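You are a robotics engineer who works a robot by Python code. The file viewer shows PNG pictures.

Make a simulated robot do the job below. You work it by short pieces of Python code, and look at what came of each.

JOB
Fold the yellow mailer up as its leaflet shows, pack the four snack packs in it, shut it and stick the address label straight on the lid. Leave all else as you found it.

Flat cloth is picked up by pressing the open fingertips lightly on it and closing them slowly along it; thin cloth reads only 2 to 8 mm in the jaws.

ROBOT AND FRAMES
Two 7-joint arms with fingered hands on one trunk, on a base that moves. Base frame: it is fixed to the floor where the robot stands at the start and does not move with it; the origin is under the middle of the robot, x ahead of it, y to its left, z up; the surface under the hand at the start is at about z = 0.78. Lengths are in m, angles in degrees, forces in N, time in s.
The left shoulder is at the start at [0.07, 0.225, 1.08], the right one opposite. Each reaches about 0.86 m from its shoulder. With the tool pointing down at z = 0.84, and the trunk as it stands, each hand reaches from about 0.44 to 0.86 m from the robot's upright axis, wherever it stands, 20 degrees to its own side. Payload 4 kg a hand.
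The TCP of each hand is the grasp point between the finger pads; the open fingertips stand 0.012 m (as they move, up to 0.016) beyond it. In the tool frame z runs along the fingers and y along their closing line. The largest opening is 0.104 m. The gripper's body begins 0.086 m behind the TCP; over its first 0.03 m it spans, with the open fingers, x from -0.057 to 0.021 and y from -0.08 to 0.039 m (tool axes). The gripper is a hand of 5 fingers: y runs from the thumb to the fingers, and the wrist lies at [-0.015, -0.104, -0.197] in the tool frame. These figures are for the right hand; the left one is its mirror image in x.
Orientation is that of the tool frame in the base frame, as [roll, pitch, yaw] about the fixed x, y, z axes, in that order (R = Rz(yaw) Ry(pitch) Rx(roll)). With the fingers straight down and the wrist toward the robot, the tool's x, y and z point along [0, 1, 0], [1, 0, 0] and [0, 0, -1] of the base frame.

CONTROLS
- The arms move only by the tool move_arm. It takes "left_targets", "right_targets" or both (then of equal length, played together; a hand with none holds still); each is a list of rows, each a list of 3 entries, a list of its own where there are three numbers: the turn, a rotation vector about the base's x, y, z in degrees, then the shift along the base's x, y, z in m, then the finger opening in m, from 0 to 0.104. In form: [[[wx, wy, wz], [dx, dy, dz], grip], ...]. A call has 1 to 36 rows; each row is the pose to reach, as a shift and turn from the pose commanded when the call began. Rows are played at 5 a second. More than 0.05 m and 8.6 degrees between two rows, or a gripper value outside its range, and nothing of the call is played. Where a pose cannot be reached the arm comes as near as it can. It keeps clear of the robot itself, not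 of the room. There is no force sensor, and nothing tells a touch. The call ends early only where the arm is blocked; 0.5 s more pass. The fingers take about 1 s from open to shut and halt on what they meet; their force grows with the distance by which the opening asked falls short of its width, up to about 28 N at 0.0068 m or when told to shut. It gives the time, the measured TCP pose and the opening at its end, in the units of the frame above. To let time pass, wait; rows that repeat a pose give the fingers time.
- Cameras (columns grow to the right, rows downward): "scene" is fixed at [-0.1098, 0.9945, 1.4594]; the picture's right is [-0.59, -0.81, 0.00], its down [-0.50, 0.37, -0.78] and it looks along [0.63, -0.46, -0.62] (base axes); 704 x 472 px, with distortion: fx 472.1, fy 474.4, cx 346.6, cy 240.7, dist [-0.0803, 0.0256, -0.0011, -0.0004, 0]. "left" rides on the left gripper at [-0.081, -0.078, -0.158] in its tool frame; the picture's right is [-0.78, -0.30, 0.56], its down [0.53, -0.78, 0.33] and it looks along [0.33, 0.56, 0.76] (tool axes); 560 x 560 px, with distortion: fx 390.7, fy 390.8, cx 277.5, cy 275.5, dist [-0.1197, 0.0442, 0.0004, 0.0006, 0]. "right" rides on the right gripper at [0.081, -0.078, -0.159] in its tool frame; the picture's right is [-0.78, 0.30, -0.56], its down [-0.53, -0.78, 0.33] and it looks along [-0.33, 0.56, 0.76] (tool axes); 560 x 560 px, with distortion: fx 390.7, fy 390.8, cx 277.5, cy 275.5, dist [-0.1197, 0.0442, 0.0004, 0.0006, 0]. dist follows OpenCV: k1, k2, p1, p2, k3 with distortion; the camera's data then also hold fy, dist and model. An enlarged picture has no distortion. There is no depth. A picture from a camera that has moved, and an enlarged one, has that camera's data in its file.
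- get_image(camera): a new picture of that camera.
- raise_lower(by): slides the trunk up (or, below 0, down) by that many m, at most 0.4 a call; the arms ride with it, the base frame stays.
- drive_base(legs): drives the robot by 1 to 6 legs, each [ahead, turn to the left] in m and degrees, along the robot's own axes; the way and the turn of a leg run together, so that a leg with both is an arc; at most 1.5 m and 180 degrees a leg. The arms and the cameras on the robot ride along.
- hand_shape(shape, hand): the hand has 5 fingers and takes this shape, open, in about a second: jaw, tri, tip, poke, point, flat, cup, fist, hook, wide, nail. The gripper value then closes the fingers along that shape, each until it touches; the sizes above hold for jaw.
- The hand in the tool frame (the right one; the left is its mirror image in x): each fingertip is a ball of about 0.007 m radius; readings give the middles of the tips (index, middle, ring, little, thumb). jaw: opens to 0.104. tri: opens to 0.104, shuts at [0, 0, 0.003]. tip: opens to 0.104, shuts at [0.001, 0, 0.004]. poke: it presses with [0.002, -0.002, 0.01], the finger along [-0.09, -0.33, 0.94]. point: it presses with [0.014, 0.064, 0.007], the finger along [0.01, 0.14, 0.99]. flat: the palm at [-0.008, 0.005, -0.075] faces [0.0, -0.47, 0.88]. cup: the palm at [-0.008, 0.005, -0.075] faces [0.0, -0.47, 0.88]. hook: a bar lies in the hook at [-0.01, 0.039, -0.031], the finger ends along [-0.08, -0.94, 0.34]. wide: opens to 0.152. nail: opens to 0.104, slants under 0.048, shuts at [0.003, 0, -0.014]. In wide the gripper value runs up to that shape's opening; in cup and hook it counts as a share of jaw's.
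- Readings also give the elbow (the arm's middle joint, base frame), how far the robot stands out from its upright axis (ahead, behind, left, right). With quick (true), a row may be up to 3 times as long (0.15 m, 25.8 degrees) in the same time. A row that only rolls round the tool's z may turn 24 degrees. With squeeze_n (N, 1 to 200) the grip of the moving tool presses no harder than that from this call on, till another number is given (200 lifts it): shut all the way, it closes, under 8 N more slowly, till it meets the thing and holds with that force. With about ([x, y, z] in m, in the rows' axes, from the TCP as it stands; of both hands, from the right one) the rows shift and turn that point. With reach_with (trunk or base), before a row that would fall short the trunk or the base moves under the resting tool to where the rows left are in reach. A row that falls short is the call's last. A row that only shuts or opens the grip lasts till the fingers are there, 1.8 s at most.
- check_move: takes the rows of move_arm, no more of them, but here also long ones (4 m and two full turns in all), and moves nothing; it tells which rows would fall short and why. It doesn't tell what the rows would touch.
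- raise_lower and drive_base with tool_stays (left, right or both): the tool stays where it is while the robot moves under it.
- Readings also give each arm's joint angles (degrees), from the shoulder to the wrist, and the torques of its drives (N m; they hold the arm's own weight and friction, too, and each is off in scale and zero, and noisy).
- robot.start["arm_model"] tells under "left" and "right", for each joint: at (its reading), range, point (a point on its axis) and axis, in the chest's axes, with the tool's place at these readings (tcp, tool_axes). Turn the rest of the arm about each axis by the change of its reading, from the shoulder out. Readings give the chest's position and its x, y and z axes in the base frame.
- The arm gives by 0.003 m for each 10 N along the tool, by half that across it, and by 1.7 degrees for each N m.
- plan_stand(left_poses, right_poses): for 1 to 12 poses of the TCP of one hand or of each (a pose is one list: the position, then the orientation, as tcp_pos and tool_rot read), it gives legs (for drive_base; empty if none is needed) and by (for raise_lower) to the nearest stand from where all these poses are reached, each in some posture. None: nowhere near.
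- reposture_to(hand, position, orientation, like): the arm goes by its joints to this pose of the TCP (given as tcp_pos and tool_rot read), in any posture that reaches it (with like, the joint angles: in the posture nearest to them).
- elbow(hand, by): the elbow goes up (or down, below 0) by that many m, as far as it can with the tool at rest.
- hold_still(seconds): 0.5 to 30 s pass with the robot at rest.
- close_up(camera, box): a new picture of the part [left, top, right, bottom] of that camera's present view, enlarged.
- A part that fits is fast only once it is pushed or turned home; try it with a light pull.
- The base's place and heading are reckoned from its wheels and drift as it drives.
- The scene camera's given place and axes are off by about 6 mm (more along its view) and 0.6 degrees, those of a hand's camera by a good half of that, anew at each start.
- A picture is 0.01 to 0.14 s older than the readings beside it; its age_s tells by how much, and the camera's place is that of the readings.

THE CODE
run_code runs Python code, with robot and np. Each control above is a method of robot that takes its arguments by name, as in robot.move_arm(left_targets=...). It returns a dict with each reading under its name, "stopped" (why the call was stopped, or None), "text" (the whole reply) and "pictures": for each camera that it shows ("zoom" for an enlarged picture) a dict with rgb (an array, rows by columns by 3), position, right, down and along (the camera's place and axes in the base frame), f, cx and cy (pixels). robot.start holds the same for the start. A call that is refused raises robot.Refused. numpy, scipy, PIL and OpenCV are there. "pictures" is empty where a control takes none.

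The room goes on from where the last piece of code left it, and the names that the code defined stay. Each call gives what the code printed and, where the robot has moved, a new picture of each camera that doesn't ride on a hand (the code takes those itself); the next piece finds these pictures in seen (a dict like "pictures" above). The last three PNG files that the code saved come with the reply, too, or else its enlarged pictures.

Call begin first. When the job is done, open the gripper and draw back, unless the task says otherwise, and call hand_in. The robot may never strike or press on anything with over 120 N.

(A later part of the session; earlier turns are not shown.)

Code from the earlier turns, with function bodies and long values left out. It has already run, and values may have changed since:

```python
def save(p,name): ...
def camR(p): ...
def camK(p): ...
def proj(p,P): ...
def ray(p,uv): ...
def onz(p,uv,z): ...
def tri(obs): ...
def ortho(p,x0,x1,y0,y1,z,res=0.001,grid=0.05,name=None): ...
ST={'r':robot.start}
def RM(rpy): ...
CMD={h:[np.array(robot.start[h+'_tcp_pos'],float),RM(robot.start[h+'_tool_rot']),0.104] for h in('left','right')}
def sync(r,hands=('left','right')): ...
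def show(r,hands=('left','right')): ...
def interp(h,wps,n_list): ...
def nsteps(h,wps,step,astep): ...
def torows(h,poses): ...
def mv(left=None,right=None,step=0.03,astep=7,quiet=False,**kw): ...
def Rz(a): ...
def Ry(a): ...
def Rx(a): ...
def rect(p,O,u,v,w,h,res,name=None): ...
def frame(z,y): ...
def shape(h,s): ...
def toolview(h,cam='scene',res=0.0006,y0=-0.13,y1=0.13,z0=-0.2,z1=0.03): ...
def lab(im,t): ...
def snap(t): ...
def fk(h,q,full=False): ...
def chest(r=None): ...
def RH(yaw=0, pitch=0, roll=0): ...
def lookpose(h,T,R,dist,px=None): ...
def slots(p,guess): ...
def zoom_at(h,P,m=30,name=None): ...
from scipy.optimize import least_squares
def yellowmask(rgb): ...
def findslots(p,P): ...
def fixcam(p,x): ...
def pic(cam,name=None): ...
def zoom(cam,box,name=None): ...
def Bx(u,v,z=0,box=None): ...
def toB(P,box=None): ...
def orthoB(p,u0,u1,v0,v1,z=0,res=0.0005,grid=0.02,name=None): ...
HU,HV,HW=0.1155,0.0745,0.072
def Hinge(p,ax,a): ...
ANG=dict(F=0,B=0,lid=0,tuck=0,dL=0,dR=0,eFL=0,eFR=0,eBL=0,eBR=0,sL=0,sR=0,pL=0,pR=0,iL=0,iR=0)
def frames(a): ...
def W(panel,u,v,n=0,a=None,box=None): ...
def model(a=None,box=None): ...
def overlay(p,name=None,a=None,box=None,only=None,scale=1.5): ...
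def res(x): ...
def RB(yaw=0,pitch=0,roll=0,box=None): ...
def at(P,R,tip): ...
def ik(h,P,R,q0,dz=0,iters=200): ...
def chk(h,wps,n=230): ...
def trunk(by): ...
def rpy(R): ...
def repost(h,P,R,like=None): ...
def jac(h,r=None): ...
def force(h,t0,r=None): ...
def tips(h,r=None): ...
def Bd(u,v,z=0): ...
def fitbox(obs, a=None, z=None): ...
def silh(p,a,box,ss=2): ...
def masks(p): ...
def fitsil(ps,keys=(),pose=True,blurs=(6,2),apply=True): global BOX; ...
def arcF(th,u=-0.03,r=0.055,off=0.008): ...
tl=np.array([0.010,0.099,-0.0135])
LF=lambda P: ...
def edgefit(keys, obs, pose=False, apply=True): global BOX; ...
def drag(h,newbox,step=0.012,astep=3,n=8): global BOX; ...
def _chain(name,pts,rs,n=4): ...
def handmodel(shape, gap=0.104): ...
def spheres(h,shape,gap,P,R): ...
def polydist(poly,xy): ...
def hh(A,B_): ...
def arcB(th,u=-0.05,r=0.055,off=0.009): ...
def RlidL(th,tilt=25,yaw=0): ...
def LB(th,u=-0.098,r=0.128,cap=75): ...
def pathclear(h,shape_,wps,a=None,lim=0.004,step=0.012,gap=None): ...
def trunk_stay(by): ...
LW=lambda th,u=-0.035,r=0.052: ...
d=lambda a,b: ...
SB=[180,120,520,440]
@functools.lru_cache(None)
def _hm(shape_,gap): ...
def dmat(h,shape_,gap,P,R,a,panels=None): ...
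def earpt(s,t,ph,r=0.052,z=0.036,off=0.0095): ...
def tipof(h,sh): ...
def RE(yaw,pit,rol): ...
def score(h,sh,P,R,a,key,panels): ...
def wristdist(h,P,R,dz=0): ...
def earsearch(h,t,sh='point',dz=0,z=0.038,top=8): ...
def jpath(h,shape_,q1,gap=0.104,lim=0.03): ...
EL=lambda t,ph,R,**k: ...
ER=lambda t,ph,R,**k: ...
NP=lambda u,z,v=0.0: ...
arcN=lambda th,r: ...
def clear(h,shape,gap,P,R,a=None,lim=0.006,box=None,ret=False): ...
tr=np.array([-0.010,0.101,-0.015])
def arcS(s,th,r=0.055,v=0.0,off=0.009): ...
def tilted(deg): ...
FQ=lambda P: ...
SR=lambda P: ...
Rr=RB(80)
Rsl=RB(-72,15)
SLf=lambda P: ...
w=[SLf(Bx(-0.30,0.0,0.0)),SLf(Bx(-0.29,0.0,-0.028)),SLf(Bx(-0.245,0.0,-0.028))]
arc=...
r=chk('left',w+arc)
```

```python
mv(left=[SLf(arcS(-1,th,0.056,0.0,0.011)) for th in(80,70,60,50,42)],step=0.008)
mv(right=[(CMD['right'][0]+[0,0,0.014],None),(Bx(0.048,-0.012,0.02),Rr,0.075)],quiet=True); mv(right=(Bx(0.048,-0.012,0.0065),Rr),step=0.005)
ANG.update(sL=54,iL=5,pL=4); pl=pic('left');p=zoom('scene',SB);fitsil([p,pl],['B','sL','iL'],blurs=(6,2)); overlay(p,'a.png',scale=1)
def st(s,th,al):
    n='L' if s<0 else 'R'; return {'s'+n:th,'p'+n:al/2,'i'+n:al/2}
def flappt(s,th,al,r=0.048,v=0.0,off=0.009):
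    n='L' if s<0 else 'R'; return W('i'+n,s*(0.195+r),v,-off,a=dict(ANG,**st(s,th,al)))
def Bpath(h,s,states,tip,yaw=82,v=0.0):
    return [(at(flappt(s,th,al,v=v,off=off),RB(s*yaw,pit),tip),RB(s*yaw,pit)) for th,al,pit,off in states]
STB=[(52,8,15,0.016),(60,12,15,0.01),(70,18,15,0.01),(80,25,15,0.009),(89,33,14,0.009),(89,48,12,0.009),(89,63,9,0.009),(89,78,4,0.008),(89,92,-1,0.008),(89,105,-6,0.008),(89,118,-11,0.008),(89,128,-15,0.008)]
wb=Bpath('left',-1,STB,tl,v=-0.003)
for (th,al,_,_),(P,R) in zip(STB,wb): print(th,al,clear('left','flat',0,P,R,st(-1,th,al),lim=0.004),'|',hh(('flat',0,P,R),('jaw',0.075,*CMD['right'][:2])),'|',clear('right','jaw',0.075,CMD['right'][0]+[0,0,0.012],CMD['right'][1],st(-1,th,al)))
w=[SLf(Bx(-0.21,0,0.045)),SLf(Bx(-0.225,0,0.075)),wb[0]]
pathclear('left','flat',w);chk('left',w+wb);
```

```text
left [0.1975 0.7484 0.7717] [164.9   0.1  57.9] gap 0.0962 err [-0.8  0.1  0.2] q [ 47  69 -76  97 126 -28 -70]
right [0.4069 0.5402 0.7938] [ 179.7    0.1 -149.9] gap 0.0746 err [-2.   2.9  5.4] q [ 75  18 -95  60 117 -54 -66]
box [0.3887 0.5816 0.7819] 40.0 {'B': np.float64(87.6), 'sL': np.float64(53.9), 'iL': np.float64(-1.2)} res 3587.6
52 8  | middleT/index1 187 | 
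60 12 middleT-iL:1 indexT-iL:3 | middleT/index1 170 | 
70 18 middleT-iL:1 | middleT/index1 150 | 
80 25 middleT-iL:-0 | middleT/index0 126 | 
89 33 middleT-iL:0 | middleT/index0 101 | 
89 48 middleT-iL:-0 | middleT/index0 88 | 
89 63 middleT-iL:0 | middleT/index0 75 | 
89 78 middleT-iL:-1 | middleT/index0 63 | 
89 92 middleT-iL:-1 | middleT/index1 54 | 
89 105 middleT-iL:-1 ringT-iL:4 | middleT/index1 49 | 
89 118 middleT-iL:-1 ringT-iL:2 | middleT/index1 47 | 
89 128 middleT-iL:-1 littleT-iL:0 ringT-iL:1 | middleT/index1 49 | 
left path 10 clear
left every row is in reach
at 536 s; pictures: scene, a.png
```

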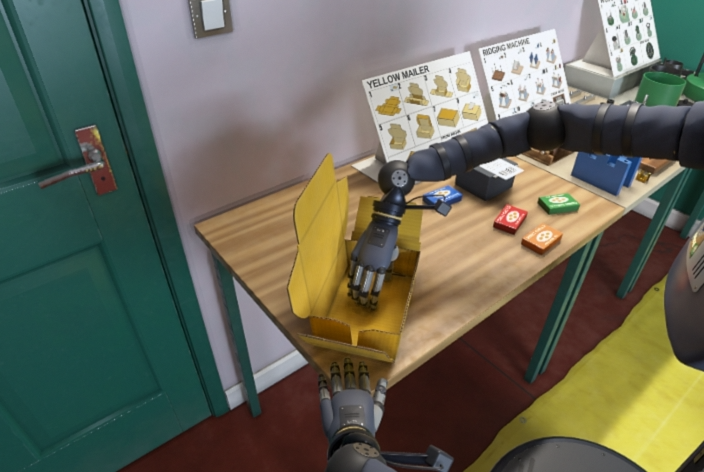

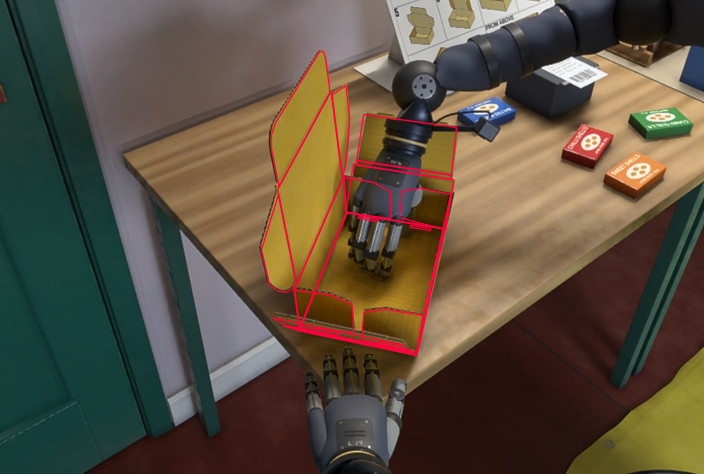

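```python
mv(left=w,step=0.02); mv(left=wb[1:9],step=0.008)
ANG.update(st(-1,89,90))
overlay(zoom('left',[150,50,400,300]),'a.png',scale=1,only=['sL','pL','iL','F']);zoom('right',[200,0,500,300],'b.png'); zoom('scene',[270,260,430,390],'c.png'); print(toB(tips('left'))[:3])
```

```text
left [0.1803 0.7871 0.8401] [165.2  -0.2  47.8] gap 0.0962 err [-1.6 -1.   0.8] q [ 50  73 -68  92 130 -49 -76]
left [0.2655 0.6878 0.8551] [-179.3   -0.2   48.1] gap 0.0962 err [0.7 0.1 1.8] q [ 71  55 -83  99  96 -51 -32]
[[-0.0634 -0.025   0.0959]
 [-0.0558 -0.001   0.0925]
 [-0.0688  0.0209  0.0963]]
at 543 s; pictures: scene, a.png, b.png, c.png
```

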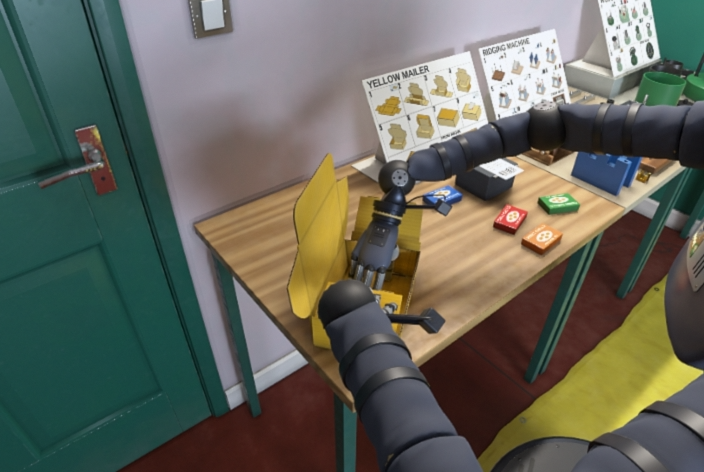

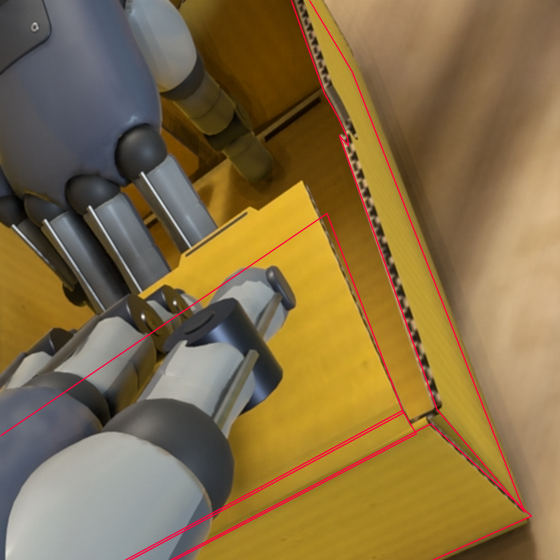

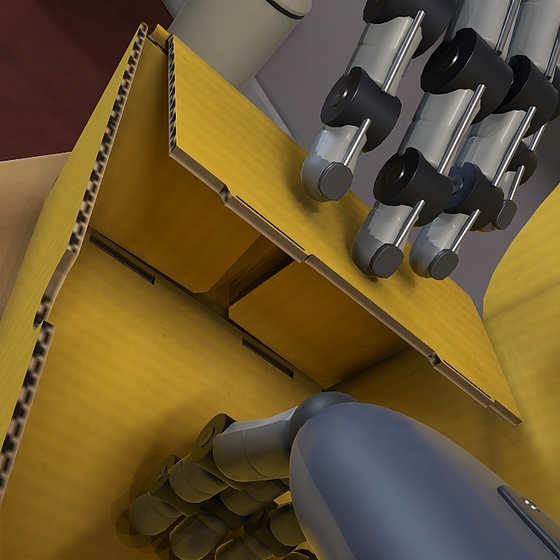

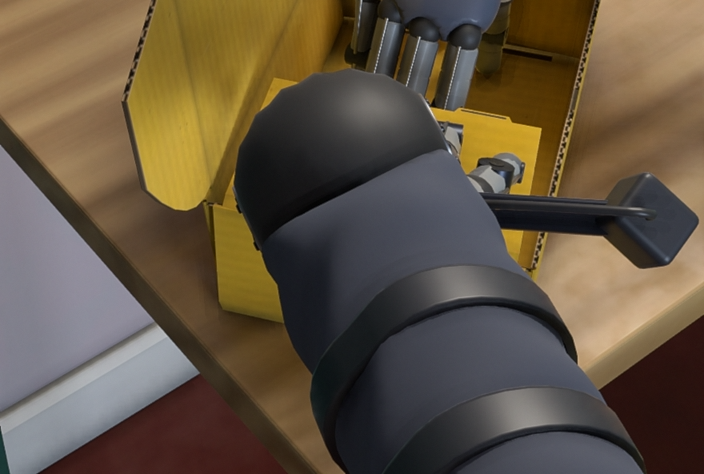

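```python
wb2=Bpath('left',-1,[(89,138,-20,0.008),(89,146,-24,0.008)],tl,v=-0.003)
for (th,al),(P,R) in zip(((89,130),(89,138)),wb2): print(clear('left','flat',0,P,R,st(-1,th,al),lim=0.004),'|',hh(('flat',0,P,R),('jaw',0.075,*CMD['right'][:2])))
mv(left=wb[9:]+wb2[:1],step=0.008)
ANG.update(st(-1,89,130))
overlay(zoom('left',[150,50,400,300]),'a.png',scale=1,only=['sL','pL','iL','F']);overlay(zoom('right',[200,0,500,300]),'b.png',scale=1,only=['sL','pL','iL','F']); print(toB(tips('left'))[:3])
```

```text
middleT-iL:-8 ringT-iL:-6 littleT-iL:-5 indexT-iL:-1 littleT-eBL:2 little2-pL:3 | indexT/index1 53
middleT-iL:-8 littleT-iL:-8 ringT-iL:-7 little2-eBL:-1 indexT-iL:-1 little2-pL:0 | indexT/index1 57
left [0.2604 0.6934 0.8477] [-160.7   -0.2   47.7] gap 0.0962 err [-0.   0.1  0.2] q [ 78  46 -88  95  87 -67 -21]
[[-0.0688 -0.0256  0.0566]
 [-0.0631 -0.0012  0.0495]
 [-0.0732  0.0196  0.0568]]
at 545 s; pictures: scene, a.png, b.png
```

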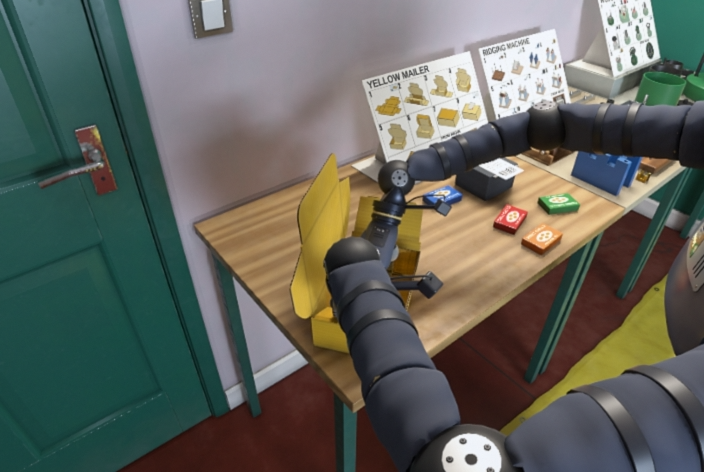

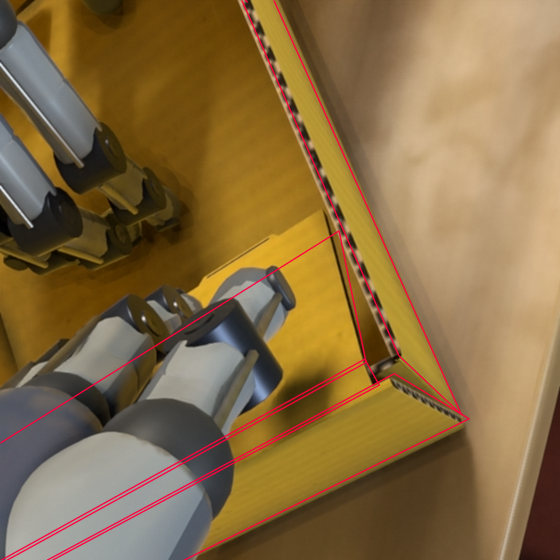

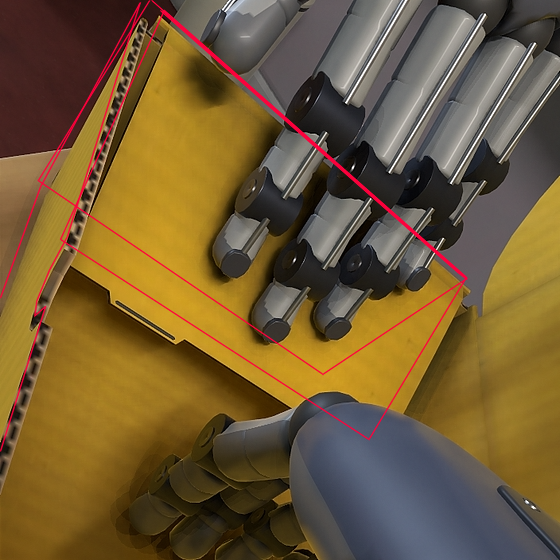

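```python
back=Bpath('left',-1,[(89,120,-12,0.008),(89,100,-4,0.008),(89,82,2,0.008),(85,68,5,0.01),(75,60,8,0.012),(62,55,10,0.016),(52,50,12,0.028)],tl,v=-0.003)
mv(left=back,step=0.008)
mv(left=(CMD['left'][0]+Bd(-0.04,0,0.03),None),quiet=True)
ANG.update(st(-1,55,62)); pl=pic('left');pr=pic('right');p=zoom('scene',SB)
overlay(pl,'a.png',scale=1.3,only=['sL','pL','iL','F']);overlay(pr,'b.png',scale=1.3,only=['sL','pL','iL','F']);overlay(p,'c.png',scale=1);
```

```text
left [0.1946 0.7721 0.8637] [168.2  -0.3  47.9] gap 0.0962 err [-0.5  0.1 -0.1] q [ 57  72 -71  96 123 -49 -65]
at 550 s; pictures: scene, a.png, b.png, c.png
```

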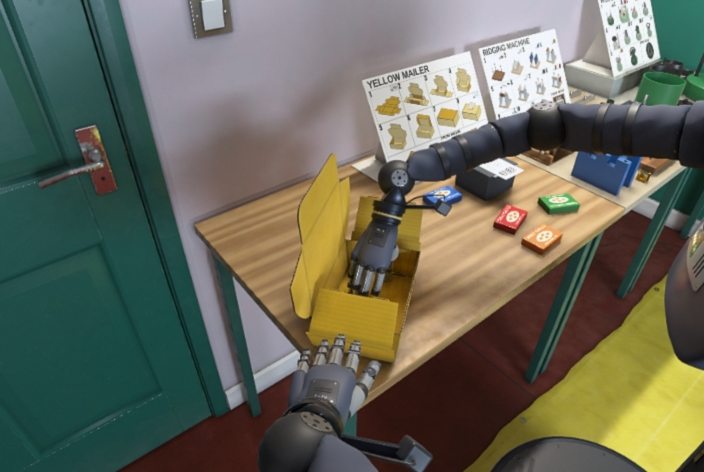

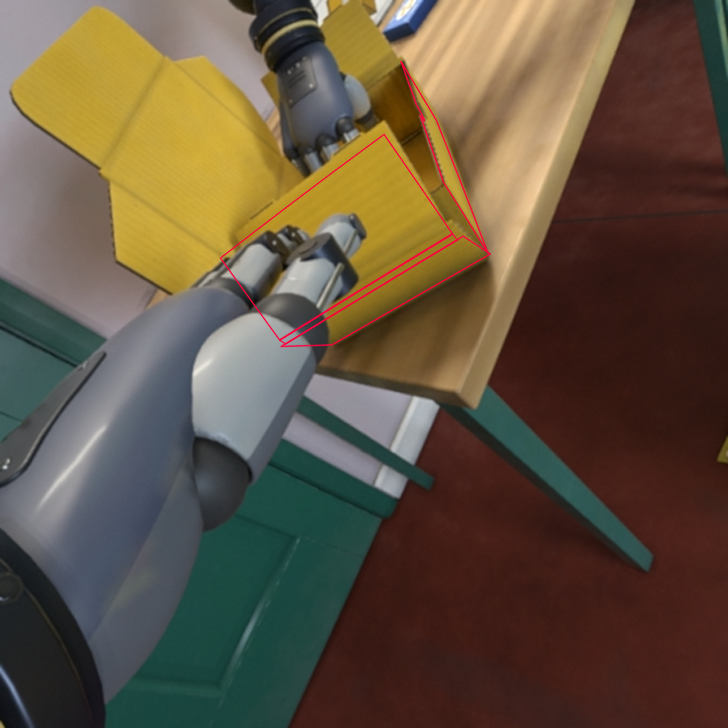

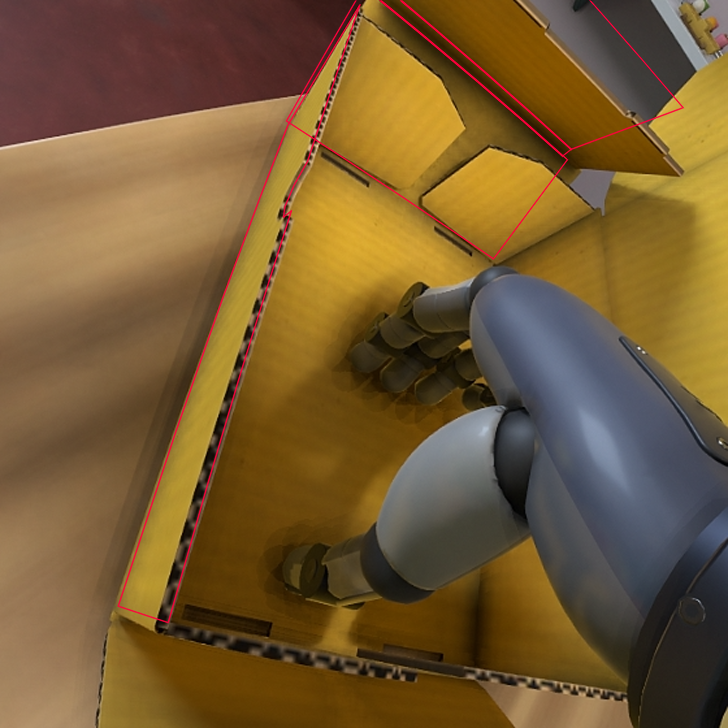

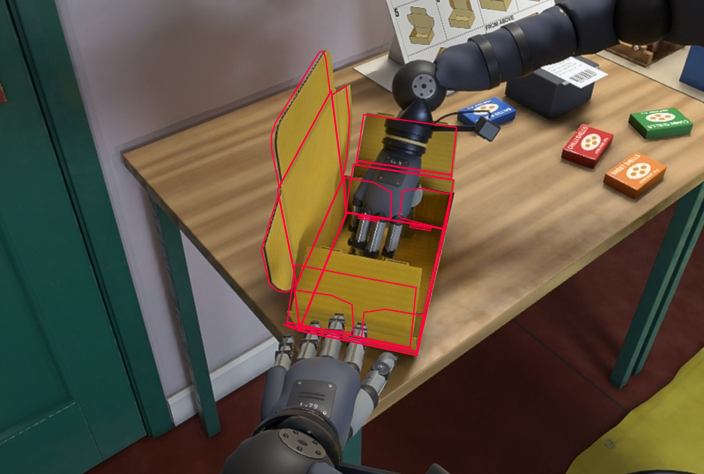

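```python
def fitside(s,obs):
    n='L' if s<0 else 'R'
    def f(x):
        a=dict(ANG,**st(s,*x)); return np.concatenate([proj(p,W(pan+n,s*u,v,a=a))-px for p,pan,u,v,px in obs])
    r=least_squares(f,[55,70]); print(r.x,np.round(r.fun,1)); ANG.update(st(s,*r.x)); return r.x
fitside(-1,[(pr,'i',.265,.0685,(682/1.3,175/1.3)),(pl,'i',.265,-.0685,(386/1.3,121/1.3)),(p,'i',.265,-.0685,(421,268))])
fitsil([p],['B','lid'],pose=False)
def jawpose(h,s,T,Fp,yaw=90):
    # thumb tip centre at T, finger tip centres at Fp (both in the box's u,z); returns pose and gap
    T=np.array(T);Fp=np.array(Fp);d=Fp-T; gap=np.linalg.norm(d[[0,2]])-0.015
    pit=np.degrees(np.arctan2(d[2],-s*d[0])); R=RB(s*yaw,pit); mid=(T+Fp)/2
    return (at(Bx(*mid),R,[0,0,0.003]),R,float(np.clip(gap,0,0.104))),pit
def Cpath(h,s,v,states):
    out=[]
    for th,zt,al,r,off in states:
        t=np.radians(th); T=np.array([s*(HU+zt*np.cos(t)+0.01*np.sin(t)),v,zt*np.sin(t)-0.01*np.cos(t)])
        Fp=toB(flappt(s,th,al,r=r,v=v,off=off)); w,pit=jawpose(h,s,T,Fp); out.append(w)
        print(th,al,'pitch %.0f gap %.3f'%(pit,w[2]),clear(h,'jaw',w[2],w[0],w[1],st(s,th,max(al,ANG['i'+('L' if s<0 else 'R')]*2)),lim=0.003))
    return out
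STC=[(50,0.055,70,0.052,0.018),(60,0.055,75,0.052,0.016),(75,0.055,78,0.052,0.013),(90,0.055,82,0.052,0.009),(90,0.053,100,0.052,0.009),(90,0.048,120,0.052,0.009),(90,0.04,138,0.052,0.009),(90,0.032,155,0.052,0.009),(90,0.027,168,0.052,0.009),(90,0.025,180,0.052,0.009)]
wc=Cpath('left',-1,-0.012,STC)
print([hh(('jaw',w[2],w[0],w[1]),('jaw',0.075,*CMD['right'][:2])) for w in wc])
```

```text
[68.9987 71.1839] [-2.3 -0.9 -0.  -3.   0.6 -0.3]
box [0.3887 0.5816 0.7819] 40.0 {'B': np.float64(88.5), 'lid': np.float64(-2.1)} res 2146.1
50 70 pitch 85 gap 0.065 thumbT-sL:0
60 75 pitch 70 gap 0.063 thumbT-sL:0
75 78 pitch 51 gap 0.062 thumbT-sL:0 indexT-iL:3 middleT-iL:3
90 82 pitch 30 gap 0.060 indexT-iL:-1 middleT-iL:-1 thumbT-sL:1 thumbT-eFL:1 ringT-iL:3
90 100 pitch 18 gap 0.056 indexT-iL:-1 middleT-iL:-1 thumbT-sL:0 thumbT-eFL:1 ringT-iL:2
90 120 pitch 8 gap 0.050 indexT-iL:-1 middleT-iL:-1 thumbT-sL:0 thumbT-eFL:1 ringT-iL:2
90 138 pitch 1 gap 0.042 indexT-iL:-1 middleT-iL:-1 thumbT-sL:0 thumbT-eFL:1 ringT-iL:2 thumb1-pL:3
90 155 pitch -3 gap 0.031 indexT-iL:-1 middleT-iL:-1 thumbT-sL:0 ringT-iL:1 thumbT-eFL:1
90 168 pitch -5 gap 0.020 indexT-iL:-1 middleT-iL:-1 ringT-iL:0 thumbT-sL:0 thumbT-eFL:1
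90 180 pitch -11 gap 0.010 ringT-eBL:-1 indexT-iL:-1 middleT-iL:-1 ringT-iL:0 thumbT-sL:0 middleT-eBL:1 thumbT-eFL:1
['thumbT/index1 138', 'indexT/index0 122', 'indexT/index0 89', 'indexT/index0 54', 'indexT/index1 44', 'index2/index1 41', 'index2/index1 42', 'index1/index1 45', 'index1/index1 49', 'index1/index1 52']
at 550 s; pictures: none, as the robot has not moved
```

```python
STC=[(66,0.055,68,0.054,0.022),(76,0.055,72,0.052,0.016),(90,0.055,80,0.052,0.009),(90,0.053,100,0.052,0.009),(90,0.048,120,0.052,0.009),(90,0.04,138,0.052,0.009),(90,0.031,155,0.052,0.009),(90,0.024,168,0.052,0.009),(90,0.021,180,0.052,0.009)]
wc=Cpath('left',-1,-0.012,STC)
pre=(wc[0][0]+Bd(-0.06,0,0.02),wc[0][1],wc[0][2])
mv(left=(CMD['left'][0]+Bd(-0.03,0,0.03),None),quiet=True)
shape('left','jaw')
w=[(pre[0]+Bd(-0.02,0,0.03),RB(-88,35),pre[2]),pre,wc[0]]
pathclear('left','jaw',w); r=chk('left',w+wc)
if 'every row' in r['text']:
    mv(left=w,step=0.02,squeeze_n=28); overlay(pic('left'),'c.png',scale=1,only=['sL','pL','iL','F'])
    mv(left=wc[1:3],step=0.008,astep=5); overlay(pic('right'),'a.png',scale=1,only=['F']); print(toB(tips('left')))
```

```text
66 68 pitch 72 gap 0.069 thumbT-sL:0
76 72 pitch 56 gap 0.064 thumbT-sL:0
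90 80 pitch 32 gap 0.060 indexT-iL:-1 middleT-iL:-1 thumbT-sL:1 thumbT-eFL:1 ringT-iL:3
90 100 pitch 18 gap 0.056 indexT-iL:-1 middleT-iL:-1 thumbT-sL:0 thumbT-eFL:1 ringT-iL:2
90 120 pitch 8 gap 0.050 indexT-iL:-1 middleT-iL:-1 thumbT-sL:0 thumbT-eFL:1 ringT-iL:2
90 138 pitch 1 gap 0.042 indexT-iL:-1 middleT-iL:-1 thumbT-sL:0 thumbT-eFL:1 ringT-iL:2 thumb1-pL:3
90 155 pitch -1 gap 0.031 indexT-iL:-1 middleT-iL:-1 thumbT-sL:0 ringT-iL:1 thumbT-eFL:1
90 168 pitch -0 gap 0.020 indexT-iL:-1 middleT-iL:-1 ringT-iL:0 thumbT-sL:0 thumbT-eFL:1
90 180 pitch -2 gap 0.010 ringT-eBL:-2 indexT-iL:-0 middleT-iL:-0 ringT-iL:-0 littleT-eBL:0 littleT-iL:0 thumbT-sL:0 middleT-eBL:1
left path 25 thumbT-sL:3@24
left every row is in reach
left [0.291  0.679  0.8702] [107.6   0.   40.2] gap 0.0703 err [-0.3 -0.1  1.4] q [  23   28  -17   62  144  -80 -104]
left [0.3186 0.6467 0.8602] [148.5   0.1  40.1] gap 0.0495 err [ 0.2 -0.1  1.1] q [ 36  41 -39  86 112 -56 -68]
[[-0.0664 -0.018   0.0907]
 [-0.0639 -0.0013  0.0916]
 [-0.0697  0.0151  0.093 ]
 [-0.0743  0.0308  0.1044]
 [-0.1206 -0.0123  0.0588]]
at 559 s; pictures: scene, c.png, a.png
```

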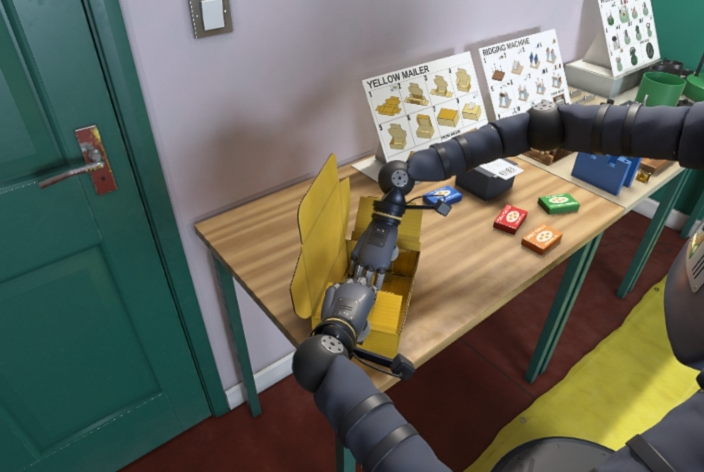

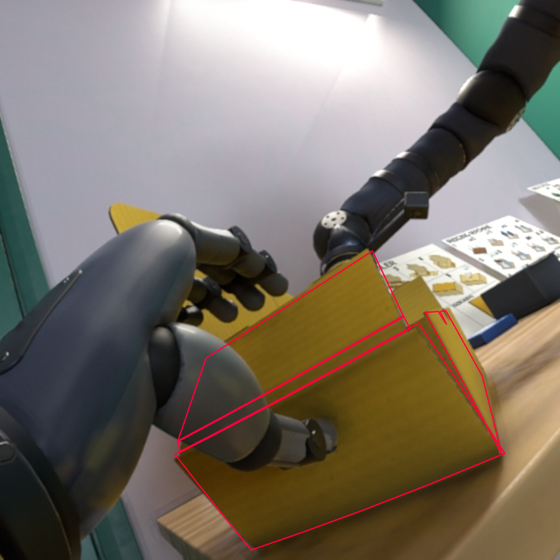

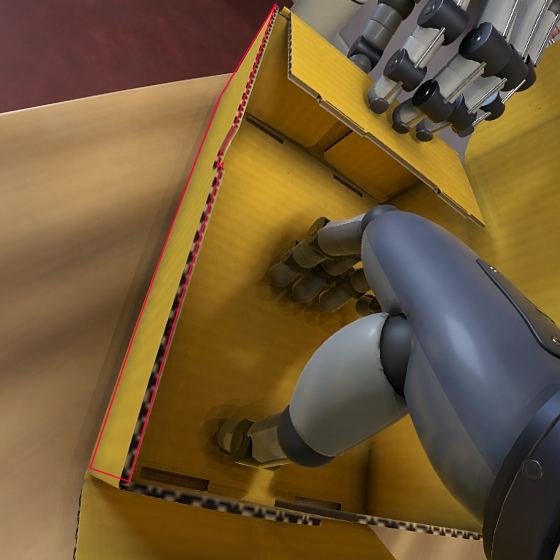

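```python
mv(left=wc[3:7],step=0.012,astep=8); print(toB(tips('left')))
zoom('right',[200,0,500,300],'a.png')
mv(left=wc[7:],step=0.008,astep=8); print(toB(tips('left')))
zoom('right',[200,20,450,270],'b.png'); zoom('left',[180,180,480,480],'c.png');
```

```text
left [0.3111 0.6529 0.8145] [-178.8   -0.2   40. ] gap 0.0357 err [-2.5  0.4 -0.9] q [ 53  38 -59  87  84 -65 -41]
[[-0.0799 -0.0202  0.0279]
 [-0.0783 -0.0028  0.0284]
 [-0.0805  0.0133  0.0323]
 [-0.0792  0.0288  0.044 ]
 [-0.1245 -0.0136  0.0299]]
left [0.3082 0.6577 0.8112] [-179.1   -0.2   39.8] gap 0.0286 err [ 1.3 -2.8  5.7] q [ 52  39 -59  87  85 -65 -42]
[[-0.0879 -0.0191  0.0256]
 [-0.0873 -0.0019  0.026 ]
 [-0.0879  0.0141  0.0294]
 [-0.091   0.0306  0.0412]
 [-0.1242 -0.0134  0.0285]]
at 562 s; pictures: scene, a.png, b.png, c.png
```

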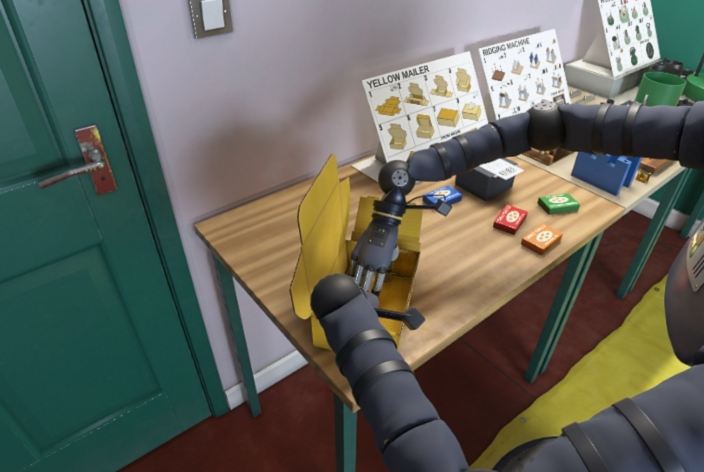

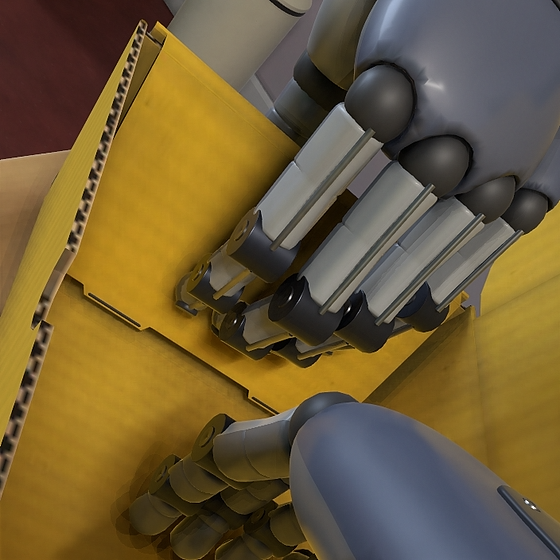

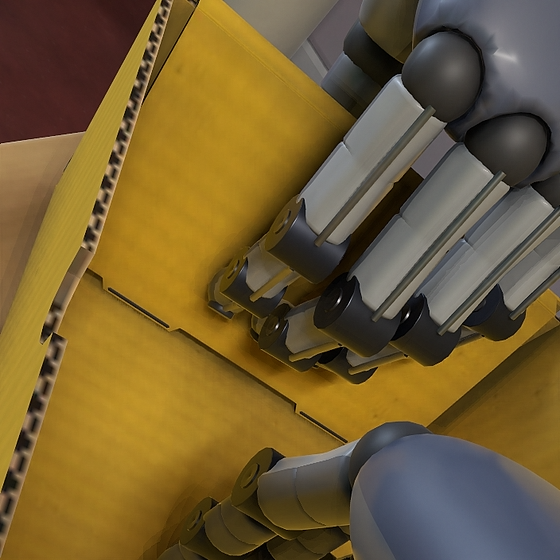

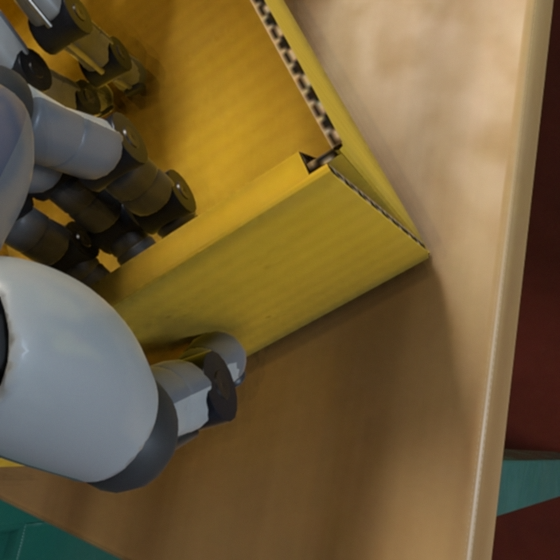

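```python
for dz in(0.004,0.004,0.003):
    r=mv(left=(CMD['left'][0]+[0,0,dz],None,0.0),step=0.002); print(toB(tips('left'))[[0,1,4]].ravel())
    if r['left_finger_gap']<0.012: break
zoom('right',[200,20,450,270],'b.png'); zoom('left',[180,180,480,480],'c.png');
```

```text
left [0.3062 0.6589 0.8122] [-178.8   -0.1   39.7] gap 0.0266 err [-0.7 -1.6  2.7] q [ 52  39 -59  87  85 -65 -42]
[-0.091  -0.02    0.0256 -0.0899 -0.003   0.0261 -0.1245 -0.0149  0.03  ]
left [0.3066 0.6601 0.8114] [-178.5    0.2   39.8] gap 0.0227 err [-0.3 -0.4 -2.1] q [ 53  39 -59  87  85 -66 -42]
[-0.0941 -0.0177  0.025  -0.0926 -0.0019  0.026  -0.1244 -0.0137  0.029 ]
left [0.3056 0.6586 0.8144] [-178.1    0.    39.7] gap 0.0126 err [-1.3 -1.9 -2.1] q [ 53  39 -59  87  84 -66 -42]
[-0.0997 -0.0194  0.029  -0.0993 -0.0032  0.0292 -0.1182 -0.0156  0.0328]
at 565 s; pictures: scene, b.png, c.png
```

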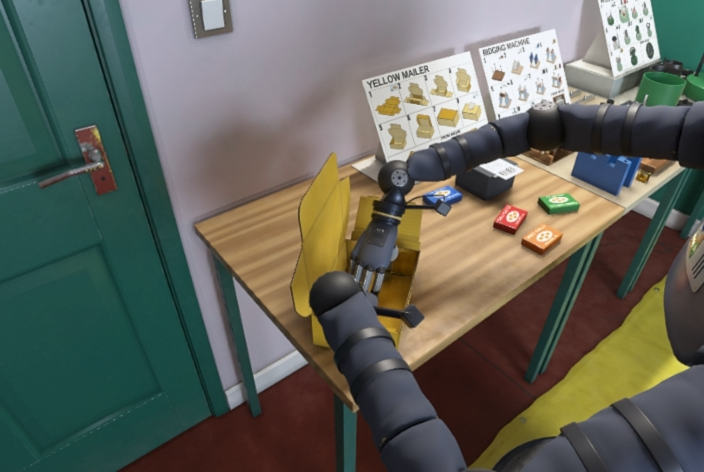

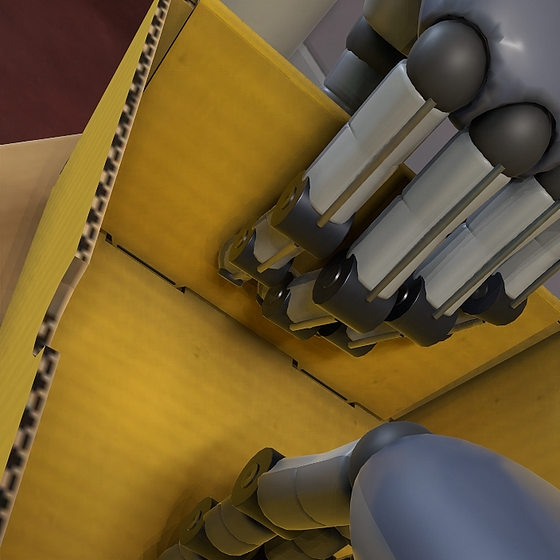

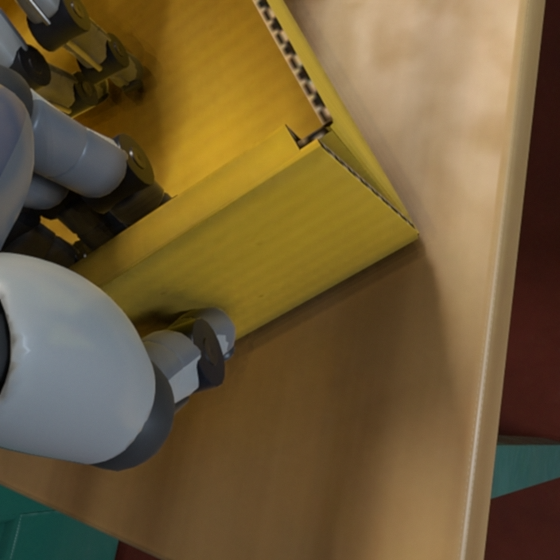

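```python
mv(left=(CMD['left'][0]+[0,0,-0.003]+Bd(0.002,0,0),None,0.0),step=0.002); print(toB(tips('left'))[[0,1,4]].ravel())
zoom('right',[235,105,315,185],'a.png'); zoom('right',[310,150,390,230],'b.png');
```

```text
left [0.3073 0.6601 0.8119] [-178.1    0.    39.7] gap 0.0108 err [-0.8  1.1 -1.6] q [ 53  39 -59  87  84 -66 -42]
[-0.0998 -0.018   0.0269 -0.1004 -0.0007  0.0264 -0.1197 -0.0126  0.0292]
at 566 s; pictures: scene, a.png, b.png
```

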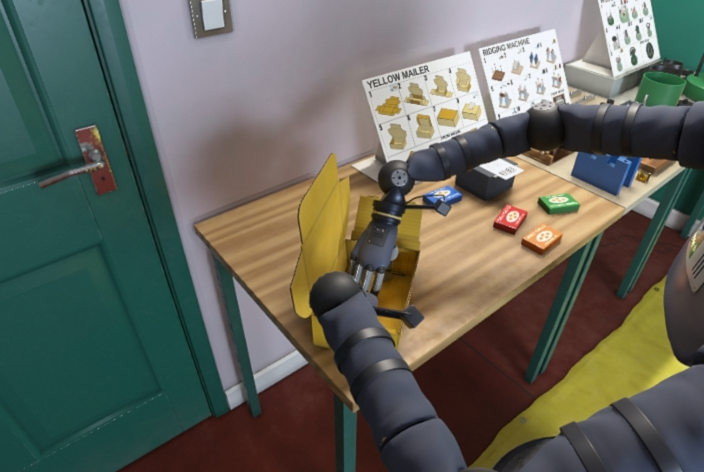

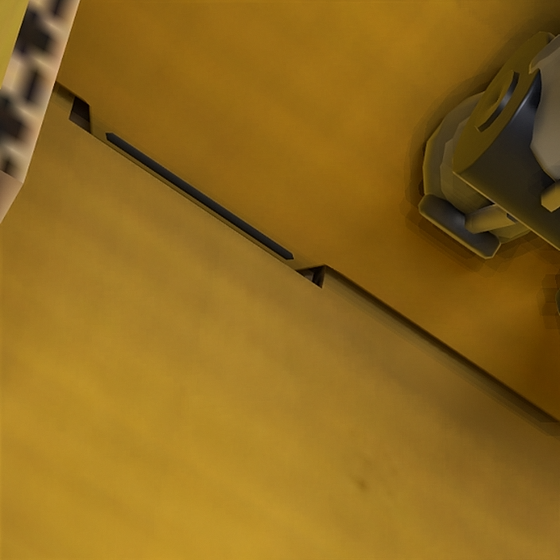

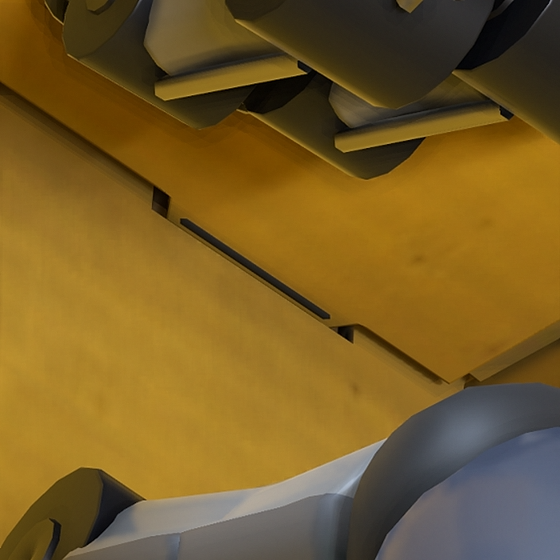

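```python
mv(left=(CMD['left'][0]+[0,0,-0.004],None,0.0),step=0.002)
za=zoom('right',[235,105,315,185])
mv(left=(None,None,0.035))
robot.hold_still(seconds=1)
zb=zoom('right',[235,105,315,185]); save(np.hstack([za['rgb'],zb['rgb']]),'a.png')
zoom('right',[200,0,500,300],'b.png');
```

```text
left [0.3077 0.6598 0.8116] [-178.3   -0.1   39.8] gap 0.01 err [-0.4  0.8  2.1] q [ 53  39 -59  86  84 -66 -42]
left [0.3079 0.659  0.809 ] [-178.1    0.    39.9] gap 0.0341 err [-0.2  0.  -0.5] q [ 53  39 -59  86  84 -66 -42]
at 569 s; pictures: scene, a.png, b.png
```

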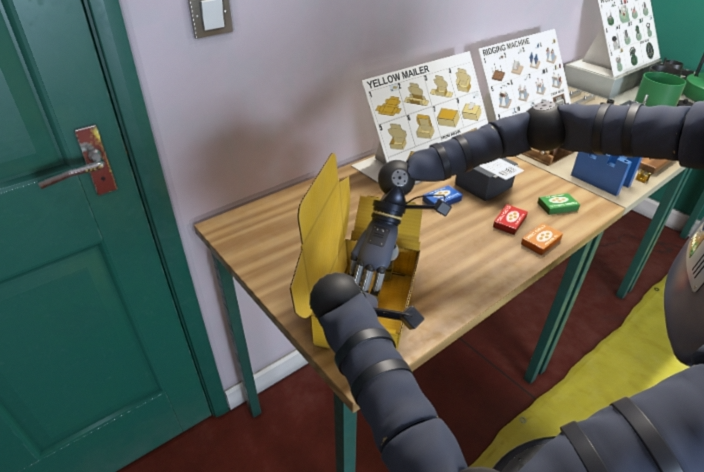

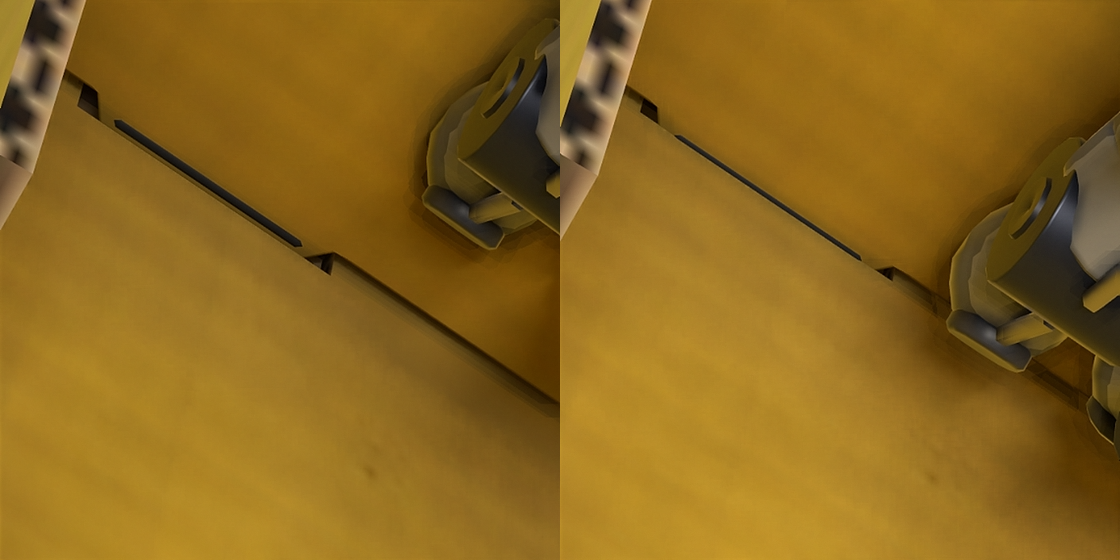

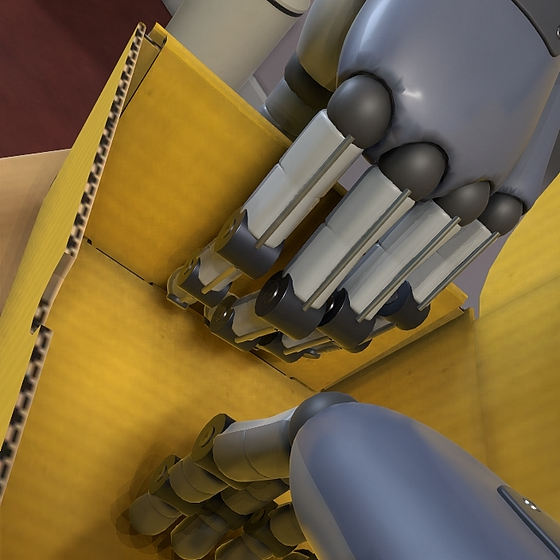

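```python
ANG.update(sL=89,pL=91,iL=90,eFL=90,eBL=90,F=88,B=89,lid=-2)
w=[(CMD['right'][0]+[0,0,0.15],None),(Bx(0.15,-0.16,0.19),RB(45))]
pathclear('right','jaw',w); mv(right=w)
mv(left=(CMD['left'][0]+[0,0,0.02],None),quiet=True)
p=zoom('scene',SB);pr=pic('right'); fitsil([p,pr],['sR'],blurs=(6,2)); overlay(pr,'a.png')
print(toB(CMD['left'][0]))
mv(left=(None,None,0.0),squeeze_n=15)
drag('left',{'c':np.array([0.405,0.575,0.7819]),'a':20.0})
mv(left=(None,None,0.04),quiet=True); mv(left=(CMD['left'][0]+[0,0,0.07],None),quiet=True)
p=zoom('scene',SB);pr=pic('right');pl=pic('left'); fitsil([p,pr,pl],['sR','iR','B'],blurs=(8,4,2)); overlay(pr,'b.png');overlay(pl,'c.png',scale=1);
```

```text
right path 29 clear
right [0.3616 0.364  0.9714] [179.8   0.  174.9] gap 0.0744 err [-1.   0.1 -0.5] q [ 103   60 -104  120   94  -47    0]
box [0.3923 0.58   0.7819] 39.69 {'sR': np.float64(54.3)} res 2575.1
[-0.1145 -0.0143  0.0476]
left [0.3078 0.6586 0.8289] [-178.2    0.1   39.8] gap 0.0042 err [-0.3 -0.4 -0.6] q [ 54  39 -58  88  84 -67 -40]
left [0.3533 0.6782 0.8289] [-178.4   -0.1   20.6] gap 0.0023 err [ 0.9  0.5 -0.6] q [ 61  27 -58  63  93 -80 -70]
box [0.4194 0.5871 0.7819] 29.17 {'sR': np.float64(53.4), 'iR': np.float64(6.2), 'B': np.float64(87.7)} res 4877.8
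at 579 s; pictures: scene, a.png, b.png, c.png
```

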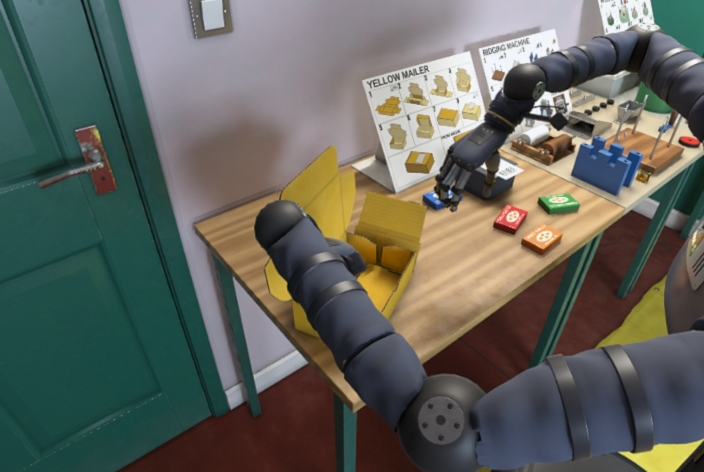

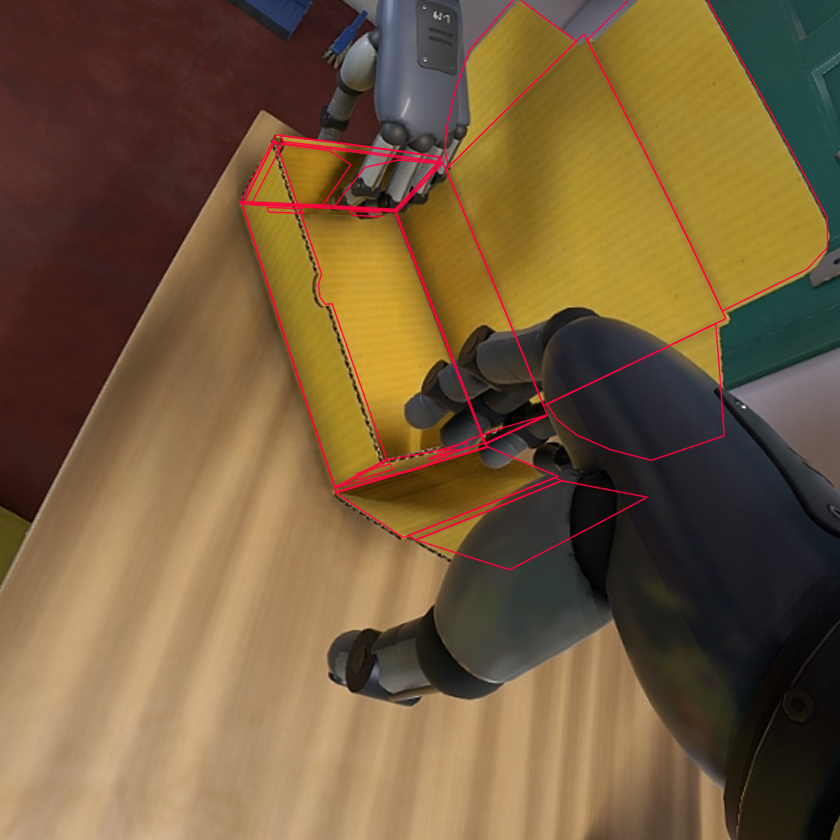

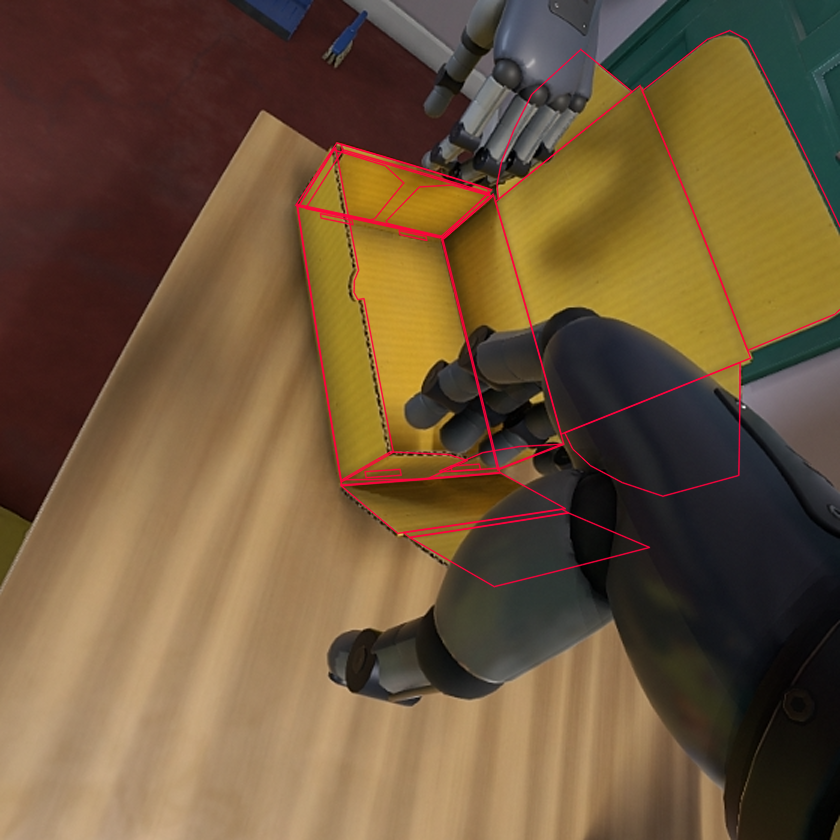

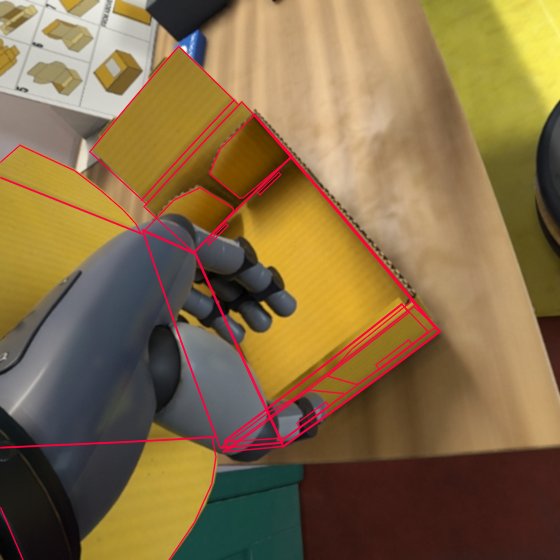

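```python
ANG['F']=86.5
Rl=RB(-82)
w=[(Bx(-0.047,-0.012,0.12),Rl,0.075),(Bx(-0.047,-0.012,0.022),Rl,0.075)]
pathclear('left','jaw',w); r=chk('left',w)
if 'every row' in r['text']: mv(left=w); mv(left=(Bx(-0.047,-0.012,0.0065),Rl),step=0.005)
mv(right=(Bx(0.26,-0.12,0.19),RB(55,5)))
shape('right','flat'); print(ST['r']['right_fingertips'])
tr=np.array(ST['r']['right_fingertips'][1])
STB=[(52,8,12,0.018),(60,14,12,0.01),(70,20,12,0.01),(80,26,12,0.009),(89,34,12,0.009),(89,48,11,0.009),(89,63,9,0.009),(89,78,4,0.008),(89,92,-1,0.008),(89,105,-6,0.008),(89,118,-11,0.008),(89,128,-15,0.008),(89,138,-20,0.008),(89,146,-24,0.008)]
wb=Bpath('right',1,STB,tr,yaw=78,v=-0.003)
for (th,al,_,_),(P,R) in list(zip(STB,wb))[::2]: print(th,al,clear('right','flat',0,P,R,st(1,th,min(al,135)),lim=0.002),'|',hh(('jaw',0.075,*CMD['left'][:2]),('flat',0,P,R)))
Rs=wb[0][1]
w=[(at(Bx(0.25,-0.03,0.14),Rs,tr),Rs),(at(Bx(0.235,-0.003,0.085),Rs,tr),Rs),wb[0]]
pathclear('right','flat',w);chk('right',w+wb); overlay(pic('left'),'a.png',scale=1);
```

```text
left path 15 clear
left every row is in reach
left [0.3854 0.6244 0.803 ] [-180.    -0.2   37.2] gap 0.0769 err [-0.6  2.1 -0.9] q [ 58  24 -62  68  85 -65 -49]
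left [0.386  0.6229 0.7944] [179.7  -0.3  37.2] gap 0.0747 err [0.  0.6 6. ] q [ 58  24 -61  67  85 -64 -50]
right [0.4403 0.3011 0.9725] [175.   0. 174.] gap 0.0744 err [-1.1 -0.5  0.6] q [ 100   69 -102  108  110  -48  -27]
[[0.0106, 0.0919, -0.0209], [-0.0103, 0.1029, -0.0162], [-0.0317, 0.0948, -0.0206], [-0.0532, 0.0706, -0.0306], [0.0487, 0.0514, -0.0441]]
52 8  | index1/middleT 191
70 20  | index1/middleT 150
89 34 middleT-iR:1 | index0/middleT 102
89 63 middleT-iR:-1 | index0/middleT 76
89 92 middleT-iR:-4 | index1/middleT 56
89 118 middleT-iR:-5 ringT-iR:-2 littleT-iR:-0 littleT-pR:2 | index1/middleT 51
89 138 middleT-iR:-8 little2-iR:-7 ringT-iR:-7 little2-pR:-4 littleT-eBR:-2 indexT-iR:0 little2-sR:2 | index1/indexT 56
right path 21 clear
right every row is in reach
at 585 s; pictures: scene, a.png
```

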